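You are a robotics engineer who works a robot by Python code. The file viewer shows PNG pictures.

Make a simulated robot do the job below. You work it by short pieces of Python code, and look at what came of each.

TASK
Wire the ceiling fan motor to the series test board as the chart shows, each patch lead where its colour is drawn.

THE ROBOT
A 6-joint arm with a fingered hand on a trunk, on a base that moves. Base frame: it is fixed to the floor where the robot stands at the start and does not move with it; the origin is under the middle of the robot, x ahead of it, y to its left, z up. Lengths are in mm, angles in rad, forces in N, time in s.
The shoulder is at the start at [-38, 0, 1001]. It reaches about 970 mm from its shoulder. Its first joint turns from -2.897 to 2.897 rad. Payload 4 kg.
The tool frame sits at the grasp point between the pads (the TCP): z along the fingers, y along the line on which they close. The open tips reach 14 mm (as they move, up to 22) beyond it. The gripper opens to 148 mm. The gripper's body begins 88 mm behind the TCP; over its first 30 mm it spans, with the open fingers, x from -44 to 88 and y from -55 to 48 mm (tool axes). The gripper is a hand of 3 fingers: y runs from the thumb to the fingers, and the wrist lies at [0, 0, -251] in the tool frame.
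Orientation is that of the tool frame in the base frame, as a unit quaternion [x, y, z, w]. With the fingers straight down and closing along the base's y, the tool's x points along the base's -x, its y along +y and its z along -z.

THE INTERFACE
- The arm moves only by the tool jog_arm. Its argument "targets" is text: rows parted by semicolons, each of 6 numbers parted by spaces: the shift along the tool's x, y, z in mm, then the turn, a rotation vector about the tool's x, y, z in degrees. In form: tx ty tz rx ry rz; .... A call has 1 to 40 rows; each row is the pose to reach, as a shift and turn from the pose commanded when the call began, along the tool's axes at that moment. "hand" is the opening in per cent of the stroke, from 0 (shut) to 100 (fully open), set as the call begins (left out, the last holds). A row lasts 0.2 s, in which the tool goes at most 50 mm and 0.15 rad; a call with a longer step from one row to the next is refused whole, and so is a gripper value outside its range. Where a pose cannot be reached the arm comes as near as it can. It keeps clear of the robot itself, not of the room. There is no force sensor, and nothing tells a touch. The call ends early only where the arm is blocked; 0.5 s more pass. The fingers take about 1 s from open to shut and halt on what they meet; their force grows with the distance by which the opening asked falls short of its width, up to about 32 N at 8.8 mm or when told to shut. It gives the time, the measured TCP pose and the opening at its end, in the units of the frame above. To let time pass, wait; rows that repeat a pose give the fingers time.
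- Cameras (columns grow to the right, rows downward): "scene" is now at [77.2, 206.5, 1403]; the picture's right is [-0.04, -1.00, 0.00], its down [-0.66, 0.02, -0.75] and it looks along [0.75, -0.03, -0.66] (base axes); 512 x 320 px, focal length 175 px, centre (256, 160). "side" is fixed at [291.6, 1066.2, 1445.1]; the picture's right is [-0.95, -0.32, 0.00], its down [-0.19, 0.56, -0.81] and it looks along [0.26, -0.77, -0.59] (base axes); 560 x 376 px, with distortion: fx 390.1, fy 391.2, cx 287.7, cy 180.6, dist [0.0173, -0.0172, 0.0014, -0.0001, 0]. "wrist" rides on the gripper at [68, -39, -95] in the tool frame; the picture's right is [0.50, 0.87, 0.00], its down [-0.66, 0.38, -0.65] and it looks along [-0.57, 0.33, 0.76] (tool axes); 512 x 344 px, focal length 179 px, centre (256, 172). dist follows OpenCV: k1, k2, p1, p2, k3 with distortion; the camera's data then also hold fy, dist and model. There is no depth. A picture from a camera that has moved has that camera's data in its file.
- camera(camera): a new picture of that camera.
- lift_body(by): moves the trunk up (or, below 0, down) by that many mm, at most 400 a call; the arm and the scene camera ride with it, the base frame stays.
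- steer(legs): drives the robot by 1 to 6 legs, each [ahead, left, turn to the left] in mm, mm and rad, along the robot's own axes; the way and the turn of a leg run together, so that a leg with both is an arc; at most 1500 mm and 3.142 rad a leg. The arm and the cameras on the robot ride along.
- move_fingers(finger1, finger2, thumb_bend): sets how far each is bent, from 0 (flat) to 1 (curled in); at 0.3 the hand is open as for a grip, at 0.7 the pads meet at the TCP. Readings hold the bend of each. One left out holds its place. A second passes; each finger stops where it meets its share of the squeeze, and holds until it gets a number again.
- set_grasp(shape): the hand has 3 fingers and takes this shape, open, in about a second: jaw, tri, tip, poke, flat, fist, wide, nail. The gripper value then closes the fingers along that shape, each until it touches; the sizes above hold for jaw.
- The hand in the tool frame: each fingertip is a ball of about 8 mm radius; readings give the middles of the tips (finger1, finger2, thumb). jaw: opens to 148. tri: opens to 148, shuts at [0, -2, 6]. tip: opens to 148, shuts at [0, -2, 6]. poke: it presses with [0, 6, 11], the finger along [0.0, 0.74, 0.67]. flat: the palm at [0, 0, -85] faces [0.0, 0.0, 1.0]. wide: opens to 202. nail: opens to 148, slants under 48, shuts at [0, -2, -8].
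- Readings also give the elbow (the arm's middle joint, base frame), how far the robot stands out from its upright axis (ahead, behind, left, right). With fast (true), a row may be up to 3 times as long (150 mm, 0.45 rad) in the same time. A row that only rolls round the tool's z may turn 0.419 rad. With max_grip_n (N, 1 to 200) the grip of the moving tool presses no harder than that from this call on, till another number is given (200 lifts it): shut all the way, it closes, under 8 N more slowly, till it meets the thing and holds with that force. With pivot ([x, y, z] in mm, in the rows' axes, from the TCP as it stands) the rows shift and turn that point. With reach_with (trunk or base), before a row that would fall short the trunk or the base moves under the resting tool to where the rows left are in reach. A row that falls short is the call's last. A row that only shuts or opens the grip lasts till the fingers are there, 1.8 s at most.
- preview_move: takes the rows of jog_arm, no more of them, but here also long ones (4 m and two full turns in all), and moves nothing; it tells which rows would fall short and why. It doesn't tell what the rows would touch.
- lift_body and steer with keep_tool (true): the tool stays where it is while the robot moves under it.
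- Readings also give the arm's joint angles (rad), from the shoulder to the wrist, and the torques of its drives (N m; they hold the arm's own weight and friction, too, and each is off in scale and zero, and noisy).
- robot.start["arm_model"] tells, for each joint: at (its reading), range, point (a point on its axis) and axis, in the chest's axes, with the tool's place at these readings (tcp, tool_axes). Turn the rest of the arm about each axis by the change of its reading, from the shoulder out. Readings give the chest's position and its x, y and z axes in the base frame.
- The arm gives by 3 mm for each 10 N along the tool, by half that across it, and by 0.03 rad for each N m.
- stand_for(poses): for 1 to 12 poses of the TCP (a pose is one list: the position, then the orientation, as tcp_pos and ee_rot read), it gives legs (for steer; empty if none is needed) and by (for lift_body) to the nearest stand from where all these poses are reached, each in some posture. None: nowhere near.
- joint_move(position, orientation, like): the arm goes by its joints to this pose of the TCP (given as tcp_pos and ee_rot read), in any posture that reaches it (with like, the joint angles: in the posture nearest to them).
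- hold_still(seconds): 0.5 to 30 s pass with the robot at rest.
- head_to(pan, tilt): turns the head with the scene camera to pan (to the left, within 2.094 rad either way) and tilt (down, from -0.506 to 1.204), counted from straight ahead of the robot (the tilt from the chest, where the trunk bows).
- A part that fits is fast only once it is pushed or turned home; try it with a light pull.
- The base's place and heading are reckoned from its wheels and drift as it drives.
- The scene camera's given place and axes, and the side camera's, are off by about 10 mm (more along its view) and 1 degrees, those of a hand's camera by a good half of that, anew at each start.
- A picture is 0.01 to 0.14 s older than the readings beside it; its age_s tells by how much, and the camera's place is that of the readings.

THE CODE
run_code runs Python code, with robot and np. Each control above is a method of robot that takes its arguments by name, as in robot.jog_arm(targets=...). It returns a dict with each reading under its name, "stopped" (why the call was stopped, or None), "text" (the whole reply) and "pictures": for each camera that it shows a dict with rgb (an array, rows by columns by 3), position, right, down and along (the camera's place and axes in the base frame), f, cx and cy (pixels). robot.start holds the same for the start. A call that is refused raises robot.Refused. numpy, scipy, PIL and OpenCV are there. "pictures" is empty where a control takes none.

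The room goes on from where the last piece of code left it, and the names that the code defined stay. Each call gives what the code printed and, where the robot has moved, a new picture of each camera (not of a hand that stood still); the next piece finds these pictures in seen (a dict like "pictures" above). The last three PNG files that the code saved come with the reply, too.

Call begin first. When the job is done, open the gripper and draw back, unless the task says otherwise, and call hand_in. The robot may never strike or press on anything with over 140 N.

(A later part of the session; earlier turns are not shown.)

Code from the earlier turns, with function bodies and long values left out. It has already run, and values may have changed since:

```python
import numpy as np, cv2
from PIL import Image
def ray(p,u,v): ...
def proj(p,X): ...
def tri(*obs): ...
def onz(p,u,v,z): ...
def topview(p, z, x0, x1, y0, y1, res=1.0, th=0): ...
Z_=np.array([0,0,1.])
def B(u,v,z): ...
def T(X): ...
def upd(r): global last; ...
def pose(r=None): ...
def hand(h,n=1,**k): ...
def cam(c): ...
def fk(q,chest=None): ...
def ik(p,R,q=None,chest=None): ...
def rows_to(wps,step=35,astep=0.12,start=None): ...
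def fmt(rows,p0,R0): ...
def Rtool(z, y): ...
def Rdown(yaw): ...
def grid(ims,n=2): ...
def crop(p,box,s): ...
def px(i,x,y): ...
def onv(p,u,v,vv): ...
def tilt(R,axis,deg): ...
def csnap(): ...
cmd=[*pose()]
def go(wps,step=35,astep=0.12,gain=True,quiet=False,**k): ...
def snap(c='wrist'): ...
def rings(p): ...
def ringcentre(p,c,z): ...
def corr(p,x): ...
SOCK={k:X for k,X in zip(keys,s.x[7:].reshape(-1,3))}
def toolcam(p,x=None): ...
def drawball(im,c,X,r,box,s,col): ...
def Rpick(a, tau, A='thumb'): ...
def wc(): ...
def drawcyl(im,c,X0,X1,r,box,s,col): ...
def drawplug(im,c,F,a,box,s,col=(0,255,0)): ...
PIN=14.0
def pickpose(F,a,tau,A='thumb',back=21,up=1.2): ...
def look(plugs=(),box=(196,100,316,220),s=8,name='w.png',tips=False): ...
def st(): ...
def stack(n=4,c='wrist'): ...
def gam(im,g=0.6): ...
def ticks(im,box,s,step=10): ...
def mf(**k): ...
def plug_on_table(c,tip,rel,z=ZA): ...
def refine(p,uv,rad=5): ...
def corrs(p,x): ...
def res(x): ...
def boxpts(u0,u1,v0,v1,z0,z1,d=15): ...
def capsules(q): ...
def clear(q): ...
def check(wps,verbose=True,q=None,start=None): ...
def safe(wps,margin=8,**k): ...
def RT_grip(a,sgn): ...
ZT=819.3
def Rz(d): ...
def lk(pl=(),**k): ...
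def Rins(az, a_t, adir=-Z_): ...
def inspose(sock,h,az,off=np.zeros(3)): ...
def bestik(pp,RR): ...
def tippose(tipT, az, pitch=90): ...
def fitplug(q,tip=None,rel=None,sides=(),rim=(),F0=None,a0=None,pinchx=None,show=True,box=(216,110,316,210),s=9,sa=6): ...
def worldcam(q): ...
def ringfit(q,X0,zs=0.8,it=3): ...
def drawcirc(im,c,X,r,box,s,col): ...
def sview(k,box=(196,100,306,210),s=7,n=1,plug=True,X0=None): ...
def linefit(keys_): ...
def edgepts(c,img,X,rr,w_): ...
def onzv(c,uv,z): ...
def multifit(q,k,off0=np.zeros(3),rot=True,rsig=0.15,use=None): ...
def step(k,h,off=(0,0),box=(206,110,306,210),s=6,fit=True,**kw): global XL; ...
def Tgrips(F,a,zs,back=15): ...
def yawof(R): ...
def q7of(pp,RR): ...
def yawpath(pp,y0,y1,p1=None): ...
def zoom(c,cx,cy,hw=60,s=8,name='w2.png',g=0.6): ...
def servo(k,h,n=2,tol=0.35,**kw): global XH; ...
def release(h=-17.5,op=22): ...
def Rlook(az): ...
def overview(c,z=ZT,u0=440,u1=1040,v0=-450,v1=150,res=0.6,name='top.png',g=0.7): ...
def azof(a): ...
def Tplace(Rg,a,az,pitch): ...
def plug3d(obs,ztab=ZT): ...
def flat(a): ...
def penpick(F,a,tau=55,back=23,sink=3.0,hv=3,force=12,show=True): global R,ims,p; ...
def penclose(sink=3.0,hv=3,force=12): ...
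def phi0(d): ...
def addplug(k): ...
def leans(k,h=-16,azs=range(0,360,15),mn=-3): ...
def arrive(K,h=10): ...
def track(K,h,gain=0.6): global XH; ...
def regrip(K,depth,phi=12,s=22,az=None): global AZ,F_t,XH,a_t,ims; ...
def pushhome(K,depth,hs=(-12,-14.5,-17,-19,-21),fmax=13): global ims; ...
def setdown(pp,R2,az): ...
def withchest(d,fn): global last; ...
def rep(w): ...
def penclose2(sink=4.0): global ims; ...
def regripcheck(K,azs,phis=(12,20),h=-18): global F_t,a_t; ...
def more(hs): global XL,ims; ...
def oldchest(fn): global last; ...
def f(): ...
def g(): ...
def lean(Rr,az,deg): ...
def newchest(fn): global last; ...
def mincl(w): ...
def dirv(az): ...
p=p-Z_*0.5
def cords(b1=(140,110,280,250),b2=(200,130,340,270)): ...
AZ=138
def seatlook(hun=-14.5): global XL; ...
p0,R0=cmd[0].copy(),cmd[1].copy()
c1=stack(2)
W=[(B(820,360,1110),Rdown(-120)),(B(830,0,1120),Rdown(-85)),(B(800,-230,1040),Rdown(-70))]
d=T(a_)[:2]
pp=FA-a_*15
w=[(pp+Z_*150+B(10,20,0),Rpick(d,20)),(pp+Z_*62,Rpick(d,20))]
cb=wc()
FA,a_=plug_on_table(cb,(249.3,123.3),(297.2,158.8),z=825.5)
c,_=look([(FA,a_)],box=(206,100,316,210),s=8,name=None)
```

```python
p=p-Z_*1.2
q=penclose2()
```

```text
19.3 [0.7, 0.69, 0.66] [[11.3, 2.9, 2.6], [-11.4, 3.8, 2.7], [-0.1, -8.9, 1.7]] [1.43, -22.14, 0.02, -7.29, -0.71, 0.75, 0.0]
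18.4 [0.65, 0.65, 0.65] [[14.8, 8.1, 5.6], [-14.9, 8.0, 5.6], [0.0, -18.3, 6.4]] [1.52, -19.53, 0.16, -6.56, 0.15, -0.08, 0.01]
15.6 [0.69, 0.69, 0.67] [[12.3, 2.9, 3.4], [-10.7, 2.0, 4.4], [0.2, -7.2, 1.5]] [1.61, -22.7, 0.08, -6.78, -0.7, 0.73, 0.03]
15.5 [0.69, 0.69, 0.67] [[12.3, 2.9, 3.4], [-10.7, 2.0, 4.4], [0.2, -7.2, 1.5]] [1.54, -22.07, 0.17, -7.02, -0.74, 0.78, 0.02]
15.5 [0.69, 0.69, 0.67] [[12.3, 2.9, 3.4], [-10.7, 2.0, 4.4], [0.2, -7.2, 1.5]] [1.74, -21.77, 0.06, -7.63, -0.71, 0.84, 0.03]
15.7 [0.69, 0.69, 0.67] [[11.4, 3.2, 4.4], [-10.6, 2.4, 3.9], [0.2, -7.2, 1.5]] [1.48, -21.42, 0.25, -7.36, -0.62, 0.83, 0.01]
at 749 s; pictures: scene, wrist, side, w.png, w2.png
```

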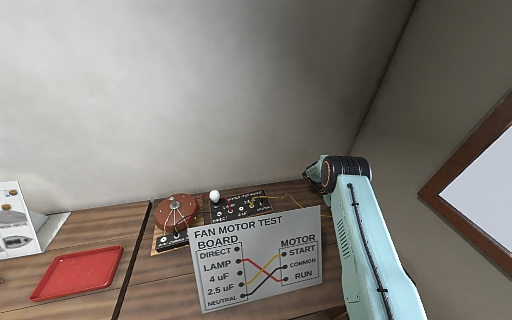

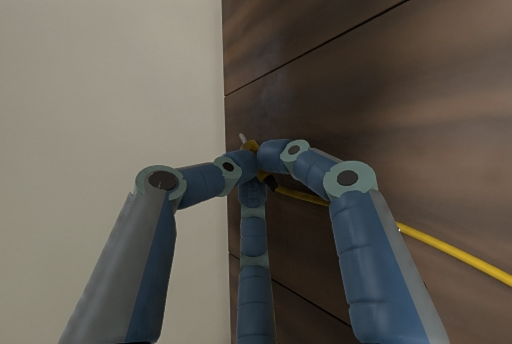

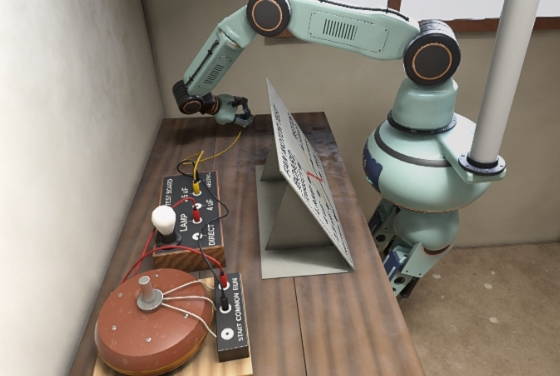

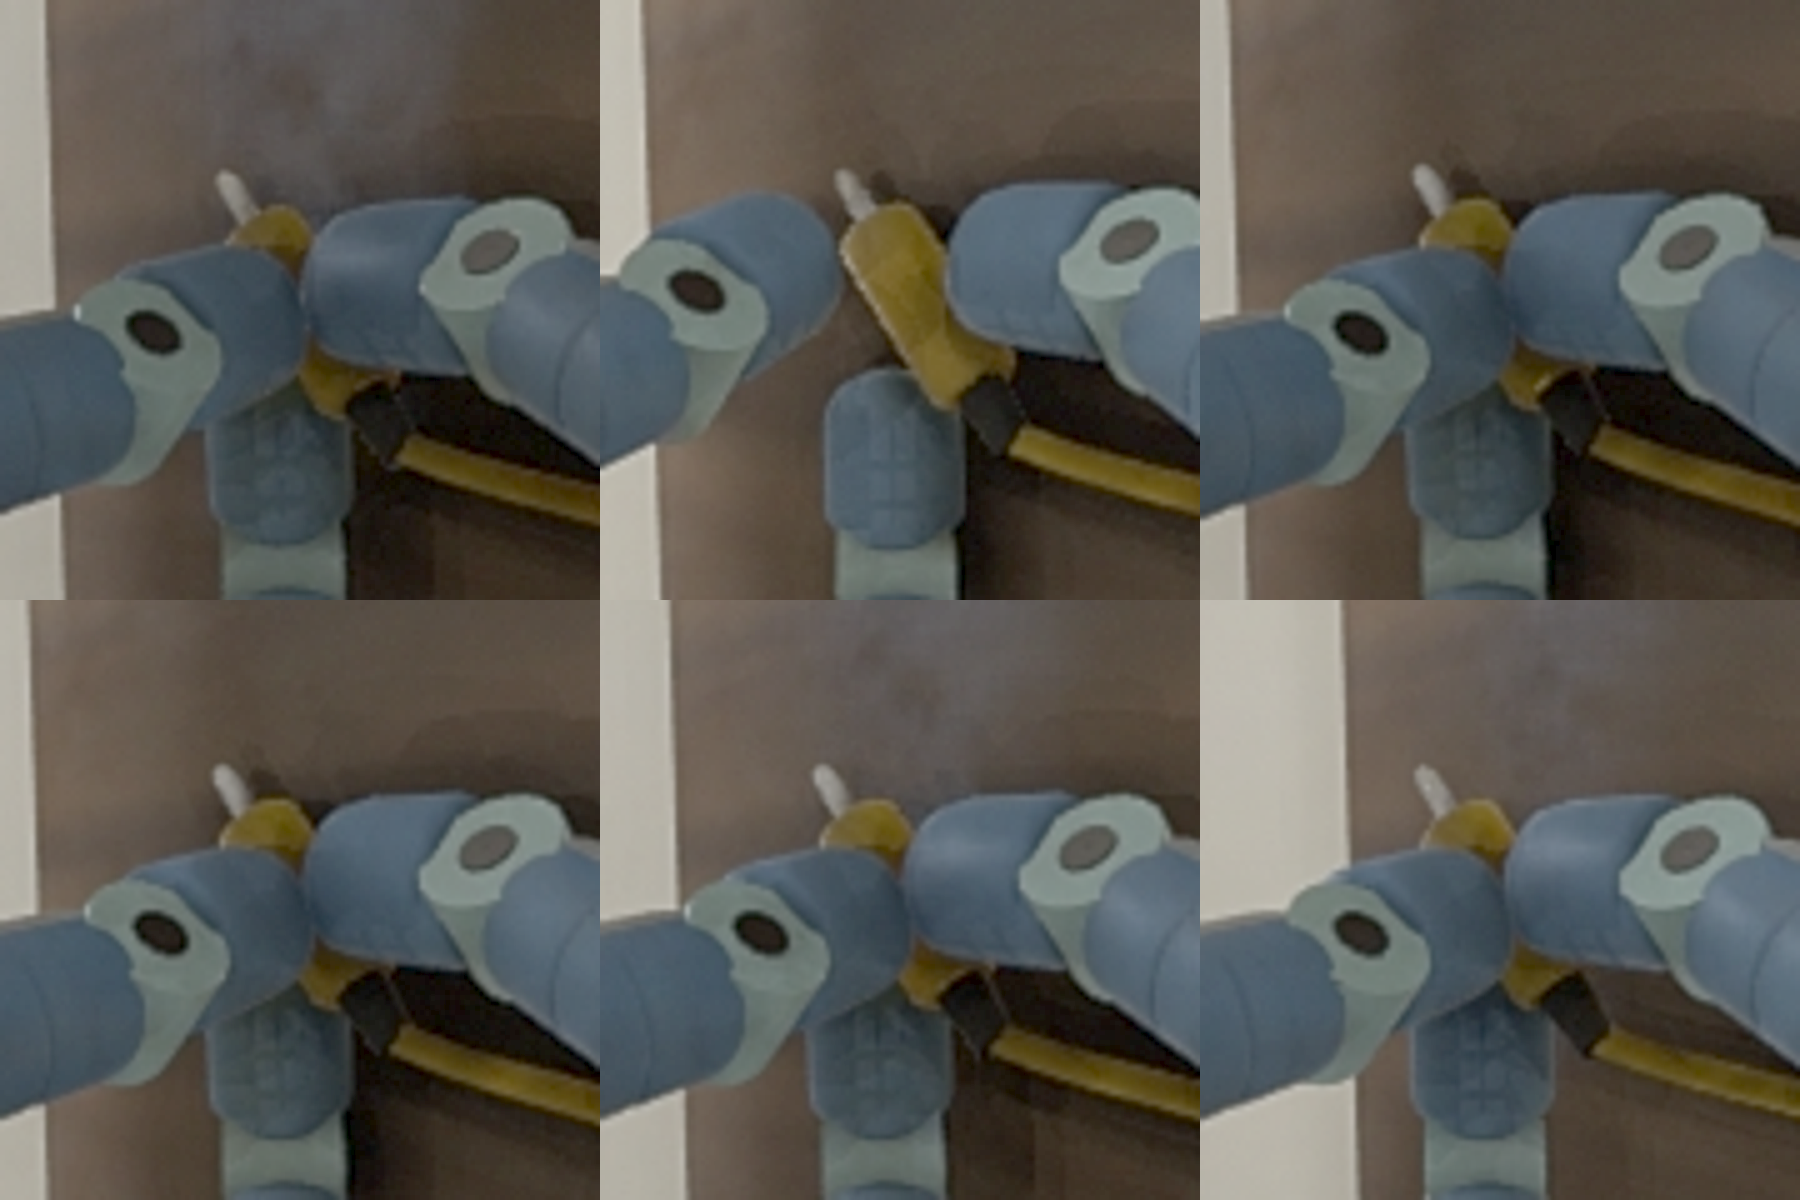

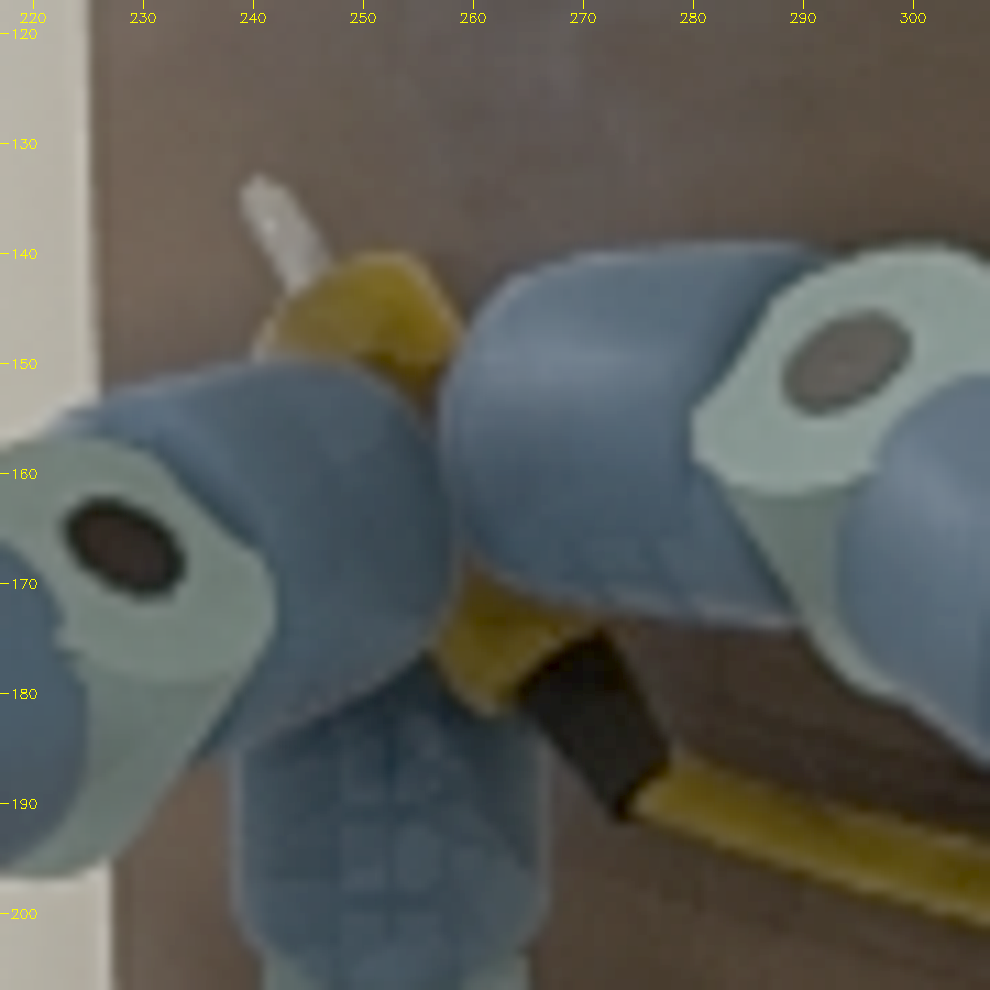

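```python
F_t,a_t=fitplug(q,(240.3,133.3),(276.0,189.3),[(258.6,145.5),(256.8,176.5)],[(241.2,148.5),(246,142.2),(253,140.0)],F0=np.array([0,-5,27.]),a0=phi0(33),sa=8)
print(T(cmd[0]+cmd[1]@(F_t+a_t*PIN)),azof(cmd[1]@a_t))
leans('START',h=-12,azs=range(90,200,10))
regripcheck('START',(125,140,155),h=-16)
W=[tippose((720,-340,890),220,15),tippose((750,-280,960),195,38),tippose((790,-170,1050),150,50),tippose((810,-20,1150),105,52),tippose((810,150,1220),90,52),tippose((805,300,1180),92,52),tippose((795,410,1080),105,58),tippose((782,465,980),125,70),inspose(SOCK['START'],40,135)]
qq=None;s0=tuple(cmd)
for w in W:
    _,_,qq,_=check(w,q=qq,start=s0);s0=w
```

```text
F [ 0.87 -6.48 27.13] a [0.024, -0.55, 0.835] phi 33.4 yaw 1.4 tip [  1.21 -14.17  38.82] sd deg [0.95 0.67] pinch back 24.3 off 4.9 
res [ 0.64  0.35  0.15  0.34  0.46  0.46 -0.34 -0.71 -0.2  -0.24 -0.07 -0.17
  0.11 -0.18  0.02]
[ 703.6  -363.22  852.81] 220.27587411018212
START 120 [[0.3, -0.58, 1.62, 2.04]] [('motor', (13, 'f30')), ('plug_COMMON', (26, 'f150'))]
START 130 [[0.73, -0.64, 1.36, 2.04]] [('motor', (15, 'f30')), ('plug_COMMON', (23, 'f150'))]
START 140 [[0.96, -0.71, 1.18, 2.0]] [('motor', (17, 'f30')), ('plug_COMMON', (20, 'f150'))]
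START 150 [[1.13, -0.79, 1.02, 1.94]] [('plug_COMMON', (17, 'f150')), ('motor', (19, 'f30'))]
START 160 [[1.28, -0.88, 0.88, 1.89]] [('plug_COMMON', (14, 'f150')), ('motor', (22, 'f30'))]
START 170 [[1.4, -0.98, 0.74, 1.85]] [('plug_COMMON', (9, 'f150')), ('motor', (21, 'f150'))]
START 180 [[1.51, -1.09, 0.6, 1.81]] [('plug_COMMON', (6, 'f150')), ('motor', (19, 'f150'))]
START 190 [[1.6, -1.22, 0.47, 1.77]] [('plug_COMMON', (6, 'f150')), ('motor', (16, 'f150'))]
12 125 0.0 [0.9, -0.29, 1.14, 1.95] {'motor': (4, 'f30'), 'plug_COMMON': (16, 'f150')}
12 140 0.0 [1.01, -0.32, 1.03, 1.72] {'motor': (6, 'f30'), 'plug_COMMON': (8, 'f150')}
12 155 0.0 [1.1, -0.33, 0.93, 1.48] {'motor': (10, 'f30'), 'plug_COMMON': (0, 'f150')}
20 125 0.0 [0.82, -0.42, 1.24, 2.04] {'motor': (6, 'f30'), 'plug_COMMON': (17, 'f150')}
20 140 0.0 [1.0, -0.48, 1.07, 1.86] {'motor': (8, 'f30'), 'plug_COMMON': (12, 'f150')}
20 155 0.0 [1.15, -0.52, 0.91, 1.66] {'motor': (12, 'f30'), 'plug_COMMON': (5, 'f150')}
ik err 0.0 lim 0.66 [0.33, 0.96, 0.0, 1.35, -0.62, 1.24, -0.74] {'chart': (57, 'fore')}
ik err 0.0 lim 0.76 [0.42, 0.73, 0.0, 1.37, -0.19, 1.22, -0.66] {}
ik err 0.0 lim 0.76 [0.35, 0.49, 0.0, 1.47, 0.05, 1.22, 0.1] {}
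ik err 0.0 lim 0.69 [0.1, 0.3, 0.0, 1.47, 0.09, 1.32, 1.14] {}
ik err 0.0 lim 0.54 [-0.25, 0.29, 0.0, 1.29, 0.06, 1.47, 1.76] {}
ik err 0.0 lim 0.55 [-0.52, 0.45, 0.0, 1.16, 0.03, 1.42, 2.0] {}
ik err 0.0 lim 0.60 [-0.72, 0.72, 0.0, 0.99, -0.08, 1.38, 1.99] {}
ik err 0.0 lim 0.64 [-0.88, 0.96, 0.0, 0.86, -0.3, 1.34, 1.86] {}
ik err 0.0 lim 0.68 [-1.01, 1.12, 0.0, 0.87, -0.66, 1.32, 1.98] {'motor': (53, 'f30'), 'plug_COMMON': (41, 'f150')}
at 749 s; pictures: w2.png
```

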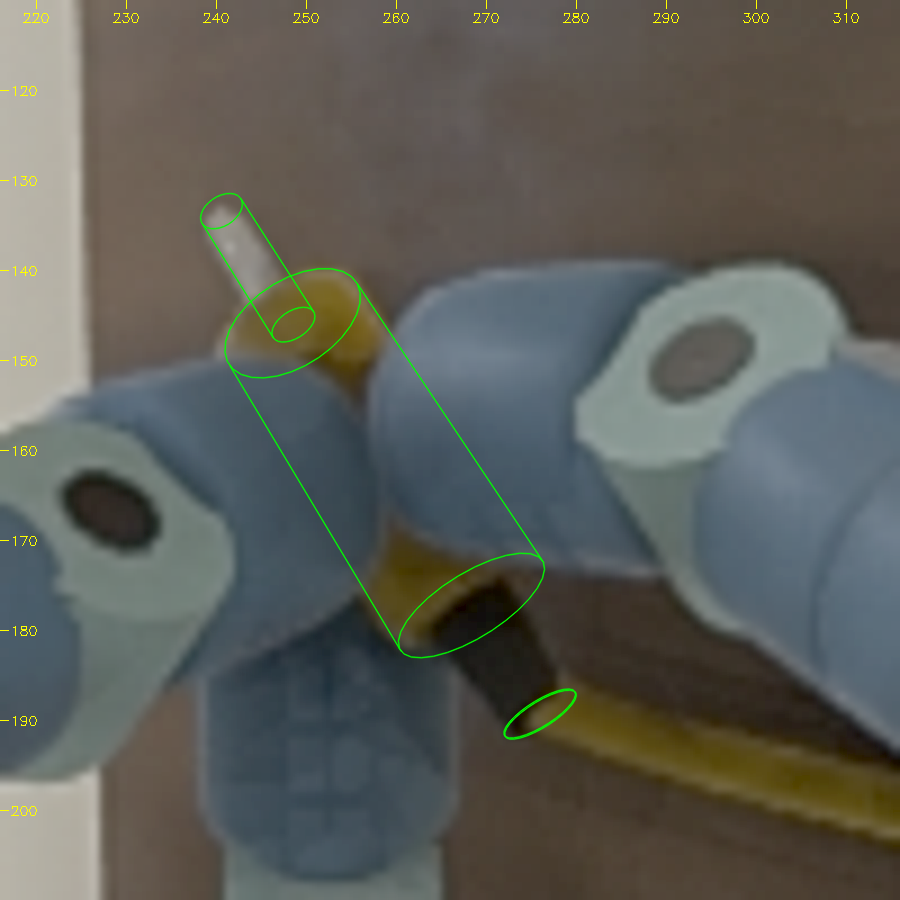

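```python
W=[tippose((725,-335,890),220,12),tippose((760,-270,970),190,25),tippose((800,-140,1060),140,28),tippose((815,20,1130),105,28),tippose((810,200,1170),95,28)]
check(W);safe(W,step=20,astep=0.08);st()
q=cords((130,100,290,260),(170,120,330,280));zoom(q,262,162,45,11,name='w3.png')
```

```text
ik err 0.0 lim 0.24 [-0.12, 0.32, 0.0, 1.5, 0.51, 1.27, 1.38] {'backwall': (22, 'wrist')}
cmd [ 812.13  169.   1197.28] read-cmd [-1.91  2.77  0.42] [-0.14  0.11  0.15] q [-0.12, 0.32, 0.0, 1.5, 0.51, 1.27, 1.39] w 14.8
14.8 [0.69, 0.7, 0.68] [[11.4, 3.2, 4.4], [-10.6, 3.0, 3.0], [0.2, -5.0, 0.5]] [1.38, -15.84, 0.25, -10.07, 0.81, 0.09, -0.02]
at 758 s; pictures: scene, wrist, side, w.png, w2.png, w3.png
```

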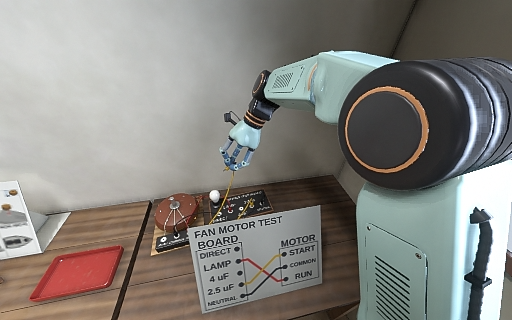

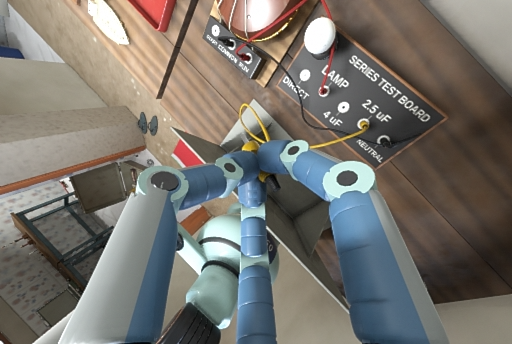

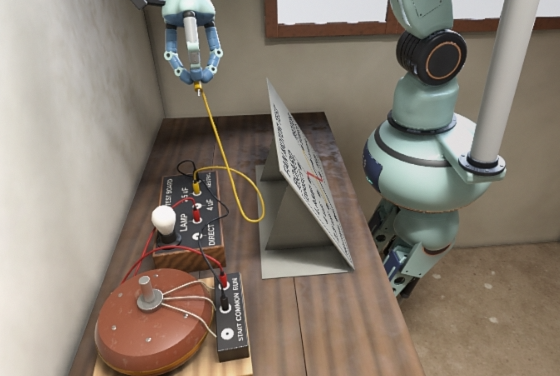

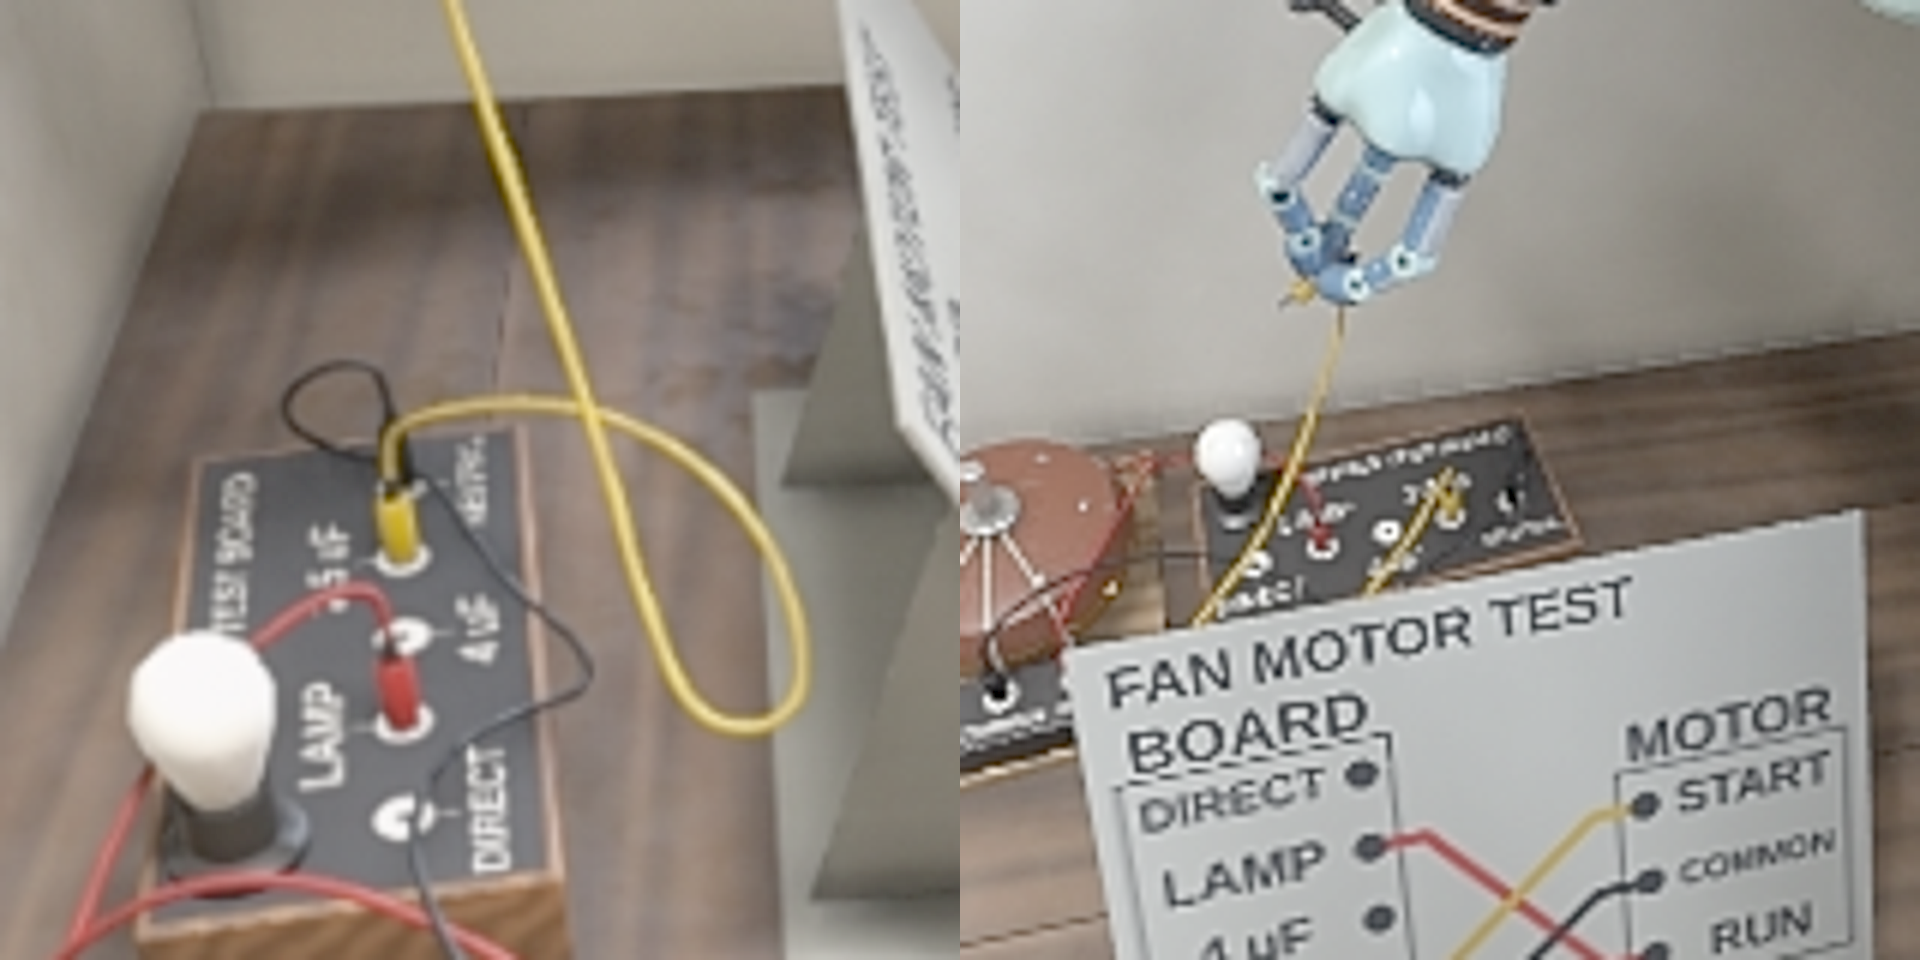

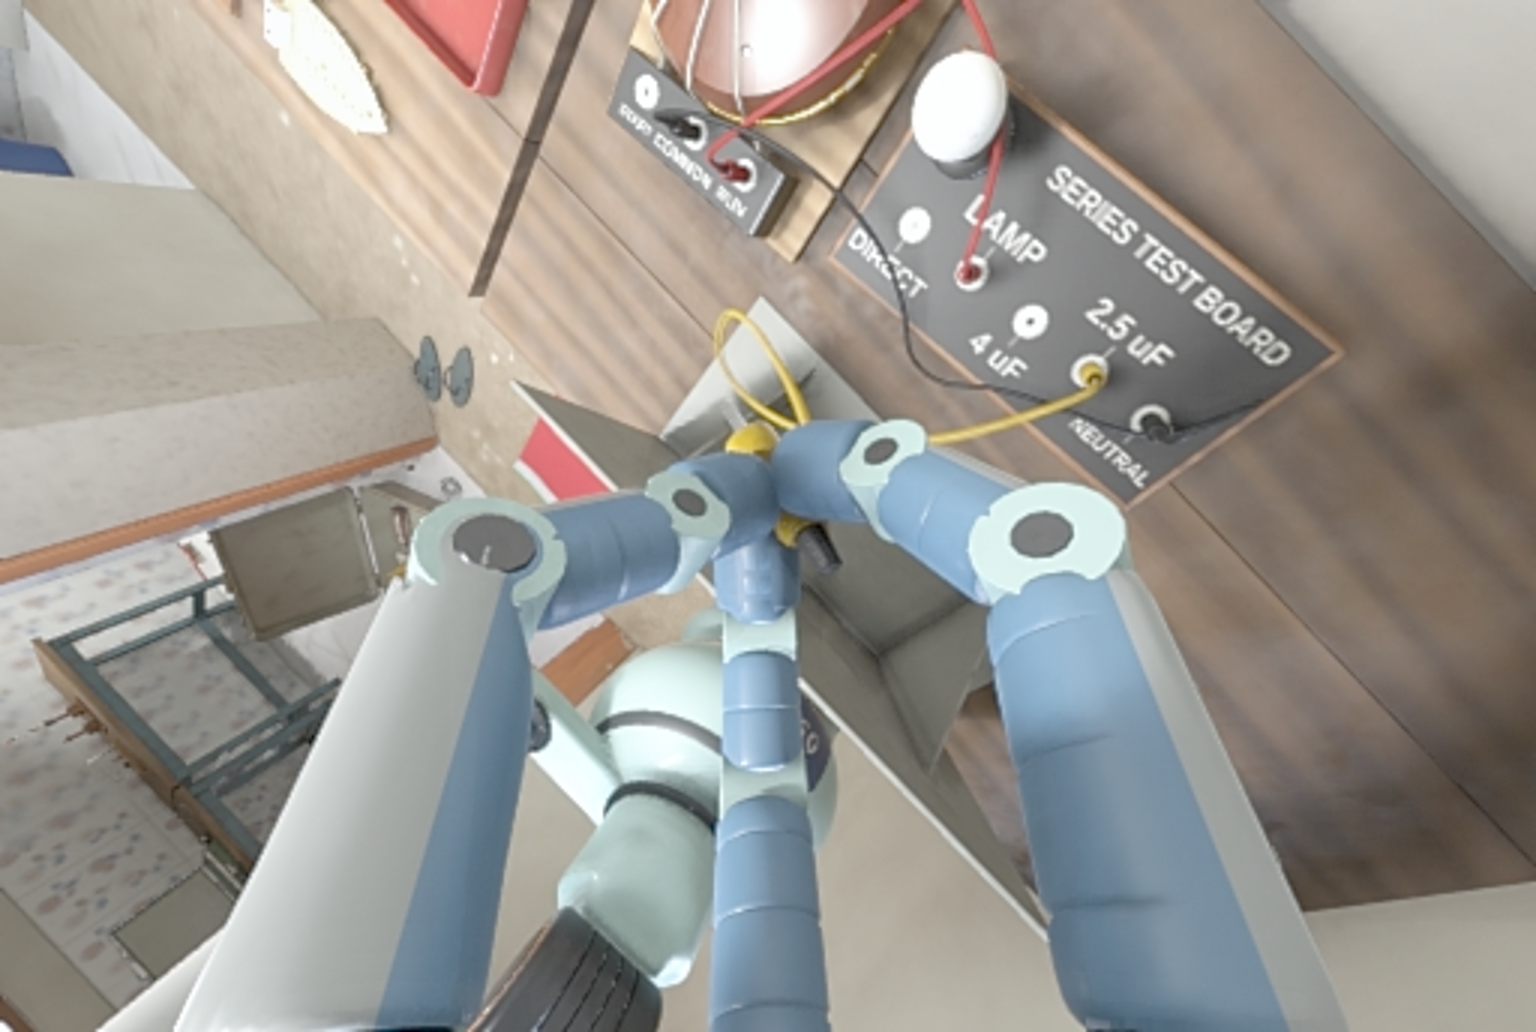

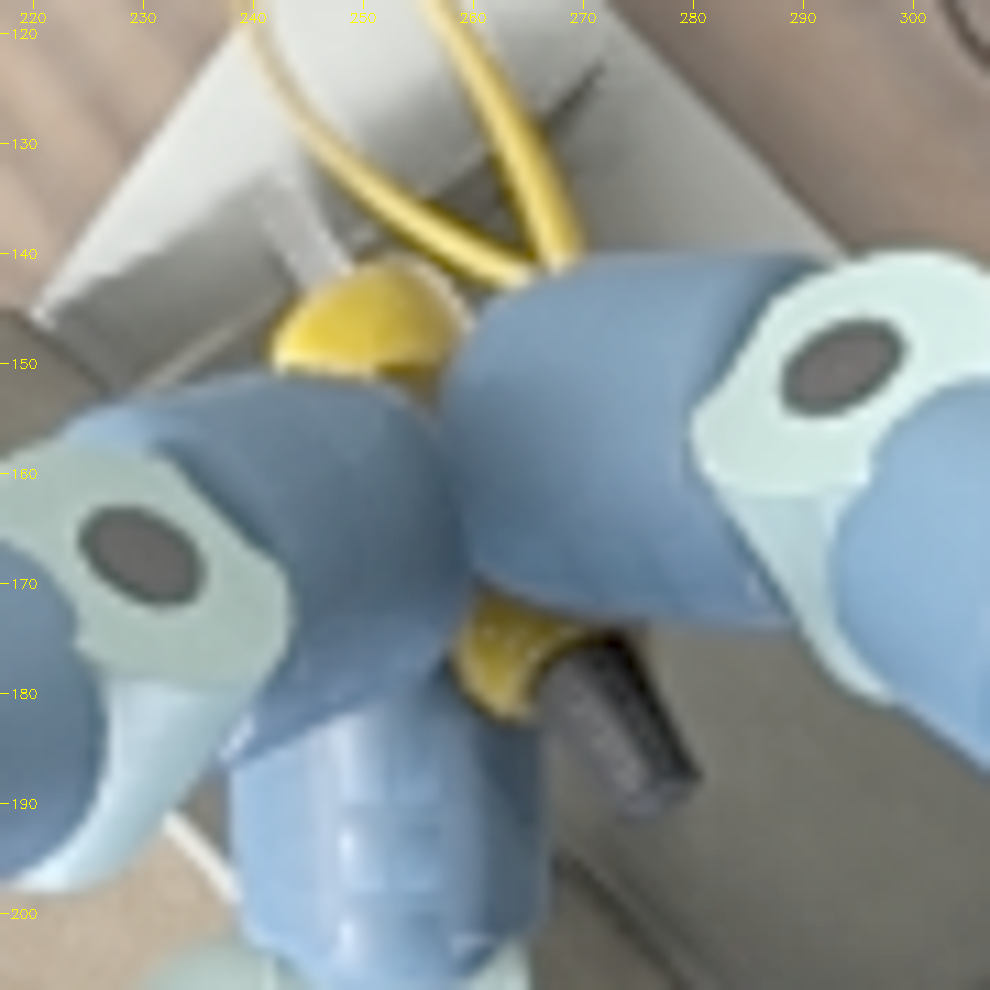

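```python
W=[tippose((805,330,1130),100,38),tippose((795,430,1050),118,55),tippose((783,466,980),135,75),inspose(SOCK['START'],65,142)]
check(W);safe(W,step=18,astep=0.07);st()
q=cords((150,170,310,330),(100,140,260,300));zoom(q,262,162,45,11,name='w3.png')
```

```text
ik err 0.0 lim 0.68 [-1.02, 1.01, 0.0, 1.01, -0.69, 1.23, 1.92] {}
cmd [772.41 473.61 975.  ] read-cmd [-1.3   0.02 -1.4 ] [ 0.27 -0.23  0.18] q [-1.02, 1.01, 0.0, 1.03, -0.7, 1.22, 1.93] w 14.4
14.4 [0.7, 0.7, 0.68] [[11.3, 3.2, 3.0], [-10.7, 2.5, 3.2], [0.2, -5.0, 0.5]] [-0.16, -22.96, 0.32, -9.68, -0.76, 0.23, 0.07]
at 764 s; pictures: scene, wrist, side, w.png, w2.png, w3.png
```

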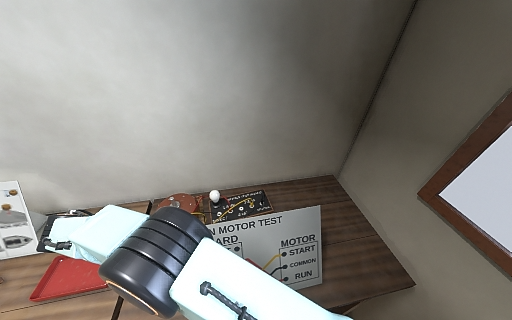

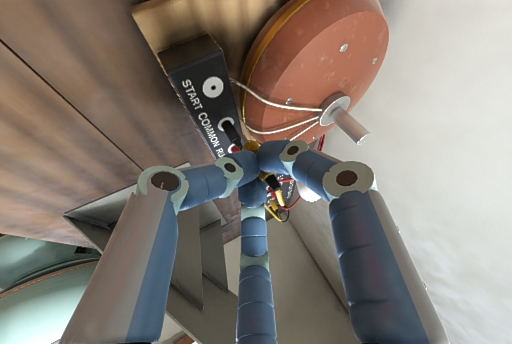

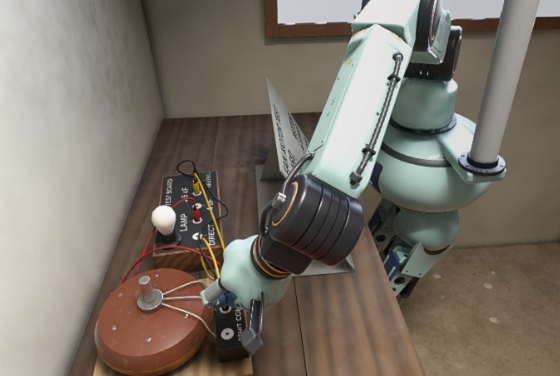

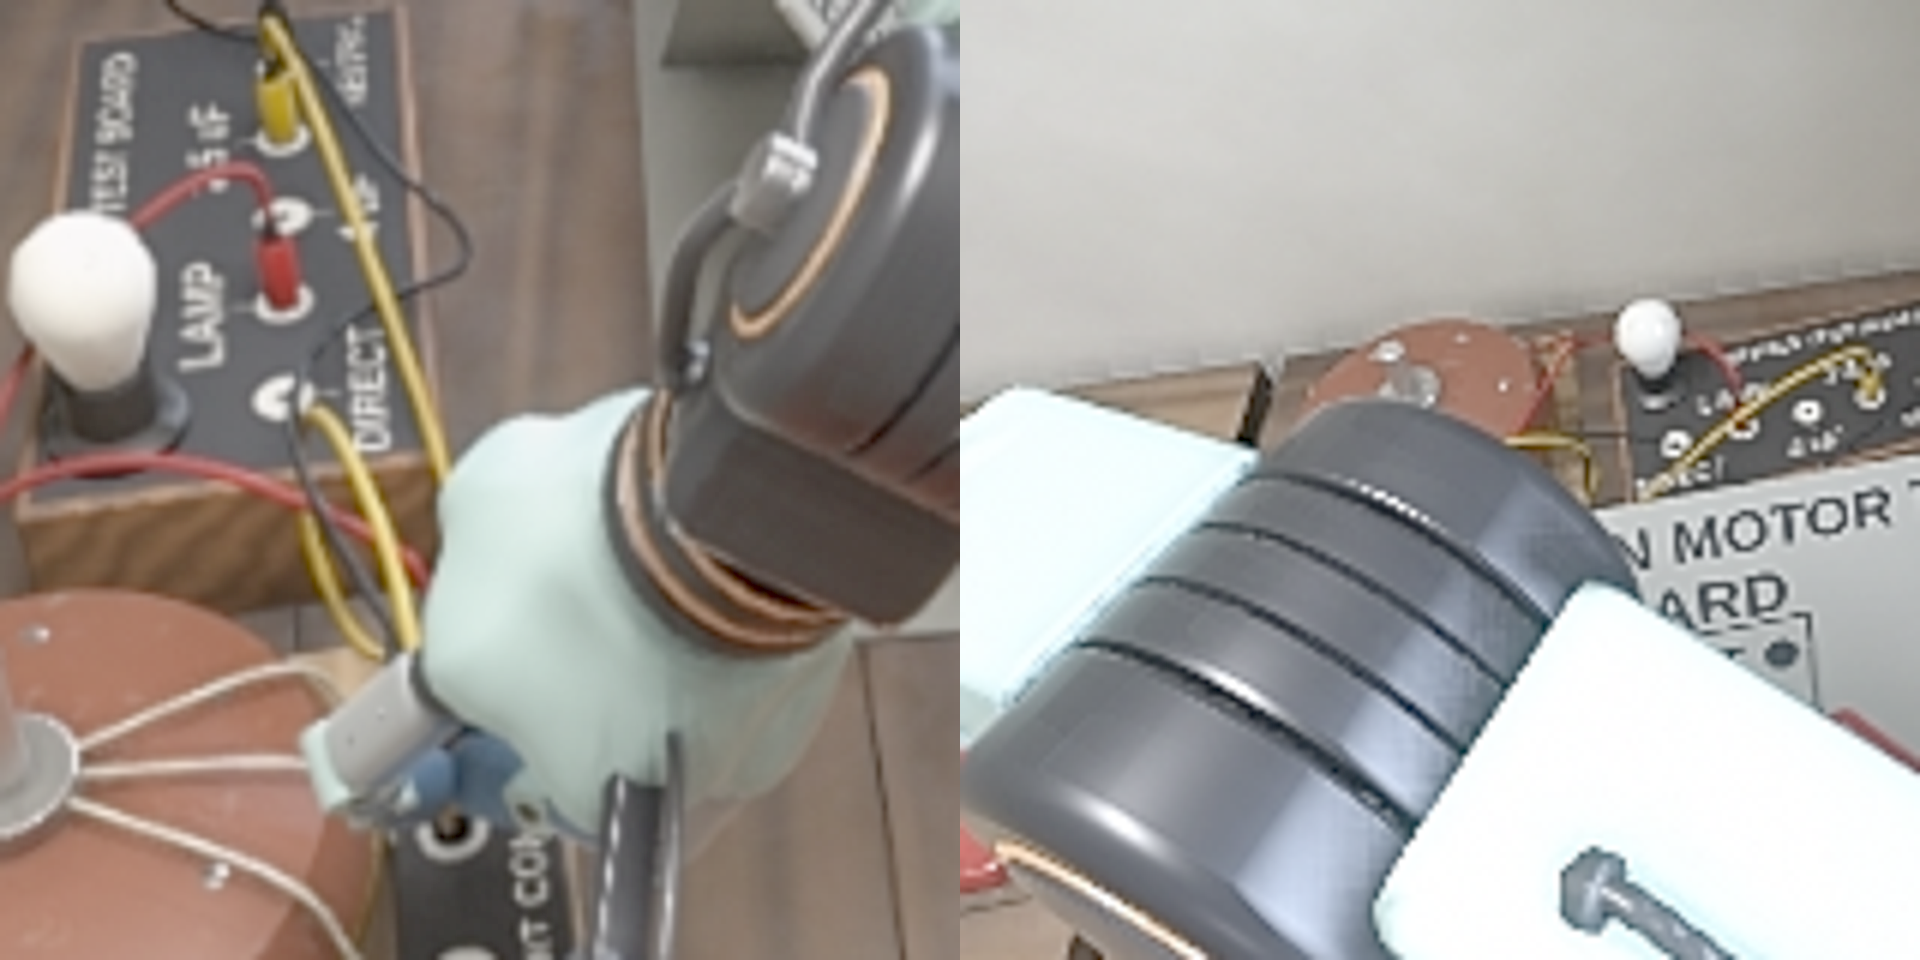

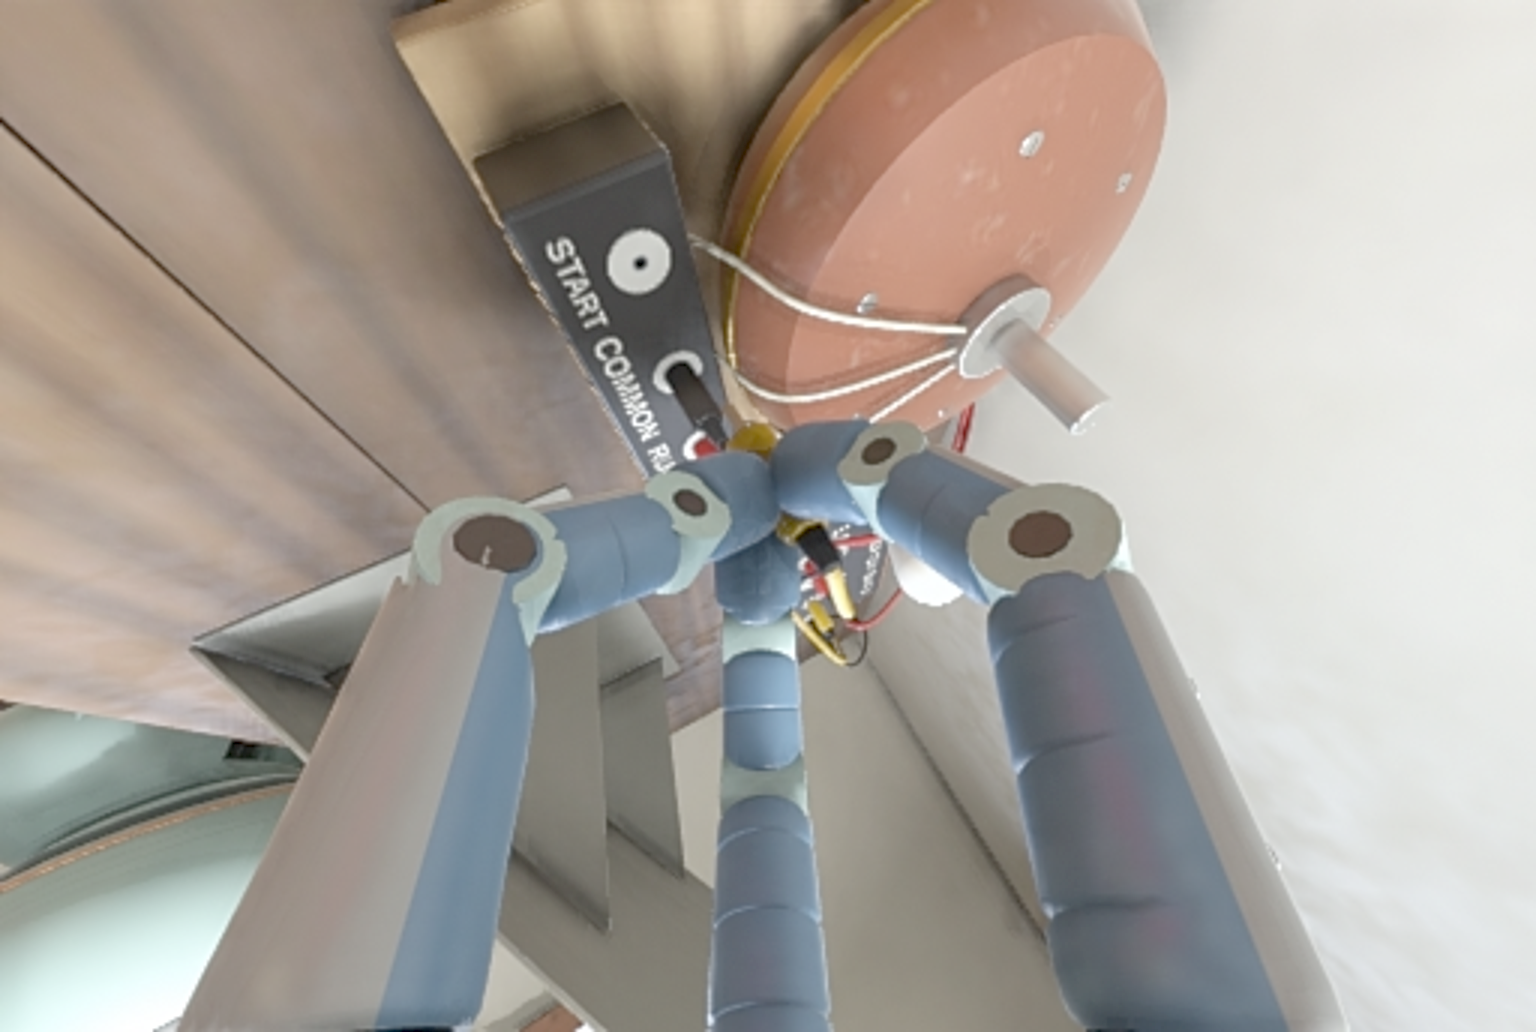

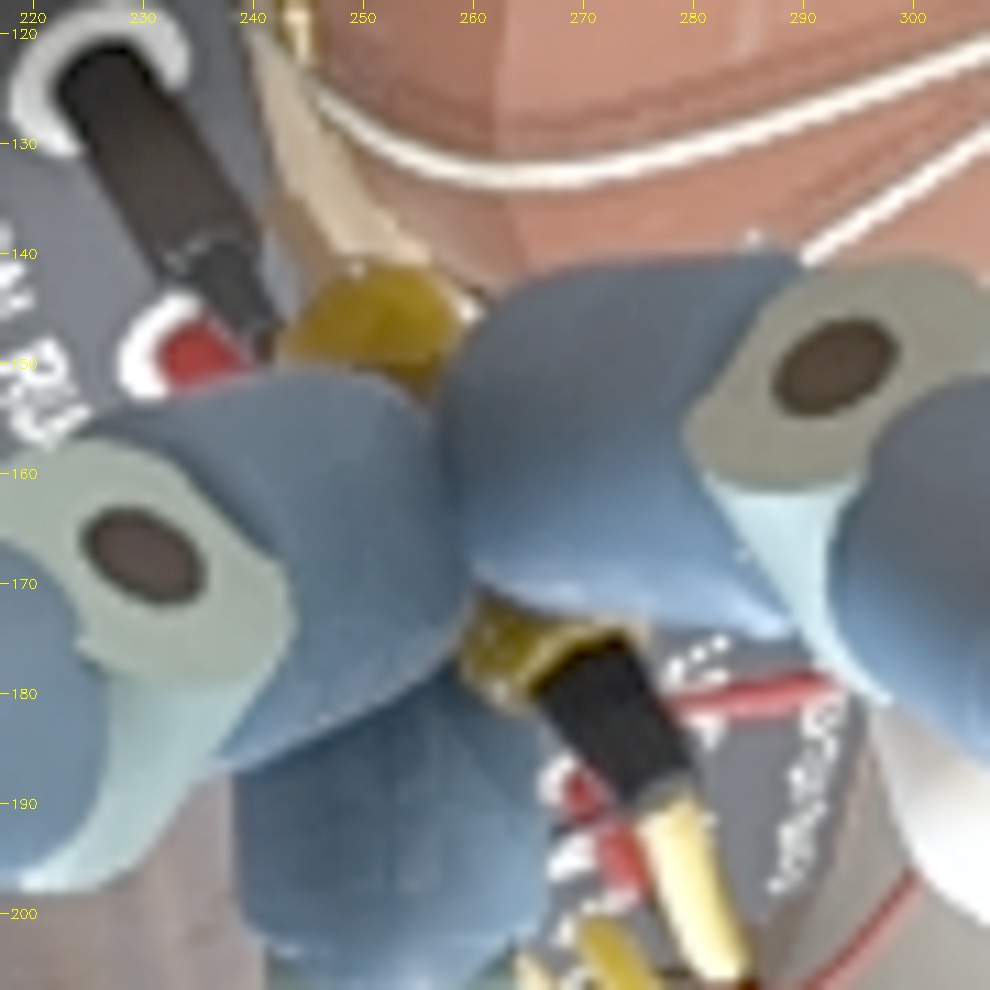

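```python
K='START';AZ=142
F_t,a_t=fitplug(q,(242.2,133.6),(278.0,189.0),[(259.5,146),(258.8,177)],[(242.6,149),(247,142.8),(254,140.8)],F0=F_t,a0=a_t,sa=6,show=False)
safe([inspose(SOCK[K],40,AZ)],step=10);safe([inspose(SOCK[K],22,AZ)],step=8)
q=stack(3);X,c,x=multifit(q,K,rsig=0.06);XH=X.copy();ims=[]
q=track(K,12);q=track(K,7);q=track(K,4.5)
Image.fromarray(grid(ims,3)).save('w.png')
q=stack(3);zoom(q,258,158,45,11);st()
```

```text
F [ 0.58 -5.13 27.92] a [0.016, -0.553, 0.833] phi 33.6 yaw 0.9 tip [  0.81 -12.88  39.57] sd deg [0.95 0.65] pinch back 25.1 off 7.1 
res [-0.54  1.04 -0.33  0.52 -0.66  0.52 -0.1  -0.21 -0.89 -0.26 -0.03  0.08
 -0.04  0.17  0.1 ]
cmd [771.19 474.76 949.86] read-cmd [-1.78 -0.04 -1.06] [-0.02  0.24 -0.06] q [-1.02, 1.05, 0.0, 1.01, -0.7, 1.21, 1.96] w 14.5
cmd [771.19 474.76 931.86] read-cmd [-0.17 -1.09 -0.16] [-0.02  0.24 -0.06] q [-1.02, 1.08, 0.0, 1.0, -0.71, 1.19, 1.97] w 14.5
off [1.29 1.13 1.74] rot [-0.02  0.03  0.02] r 10.14 {'START': 60, 'COMMON': 19} inl 0.99
h 12 off [0.13 1.74 0.49] rot [ 0.08  0.01 -0.  ] r 10.10 {'START': 60} inl 1.00
    tip-hole [ 1.16 -0.61 13.25] [[11.3, 3.2, 3.0], [-10.7, 2.5, 3.2], [0.2, -5.0, 0.5]] [-22.88, -9.49, 0.29]
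h 7 off [0.29 2.17 0.38] rot [ 0.08 -0.01 -0.01] r 10.10 {'START': 60} inl 1.00
    tip-hole [ 0.3  -0.67  7.61] [[11.3, 3.2, 3.0], [-10.7, 2.5, 3.2], [0.2, -5.0, 0.5]] [-22.87, -9.05, 0.2]
h 4.5 off [-0.01  1.73  0.93] rot [ 0.09  0.03 -0.  ] r 10.10 {'START': 57} inl 1.00
    tip-hole [0.43 0.17 4.2 ] [[11.3, 3.2, 3.0], [-10.7, 2.5, 3.2], [0.2, -5.0, 0.5]] [-22.92, -9.11, 0.2]
14.5 [0.7, 0.7, 0.68] [[11.3, 3.2, 3.0], [-10.7, 2.5, 3.2], [0.2, -5.0, 0.5]] [0.0, -22.92, 0.34, -9.11, -0.82, 0.2, 0.04]
at 769 s; pictures: scene, wrist, side, w.png, w2.png
```

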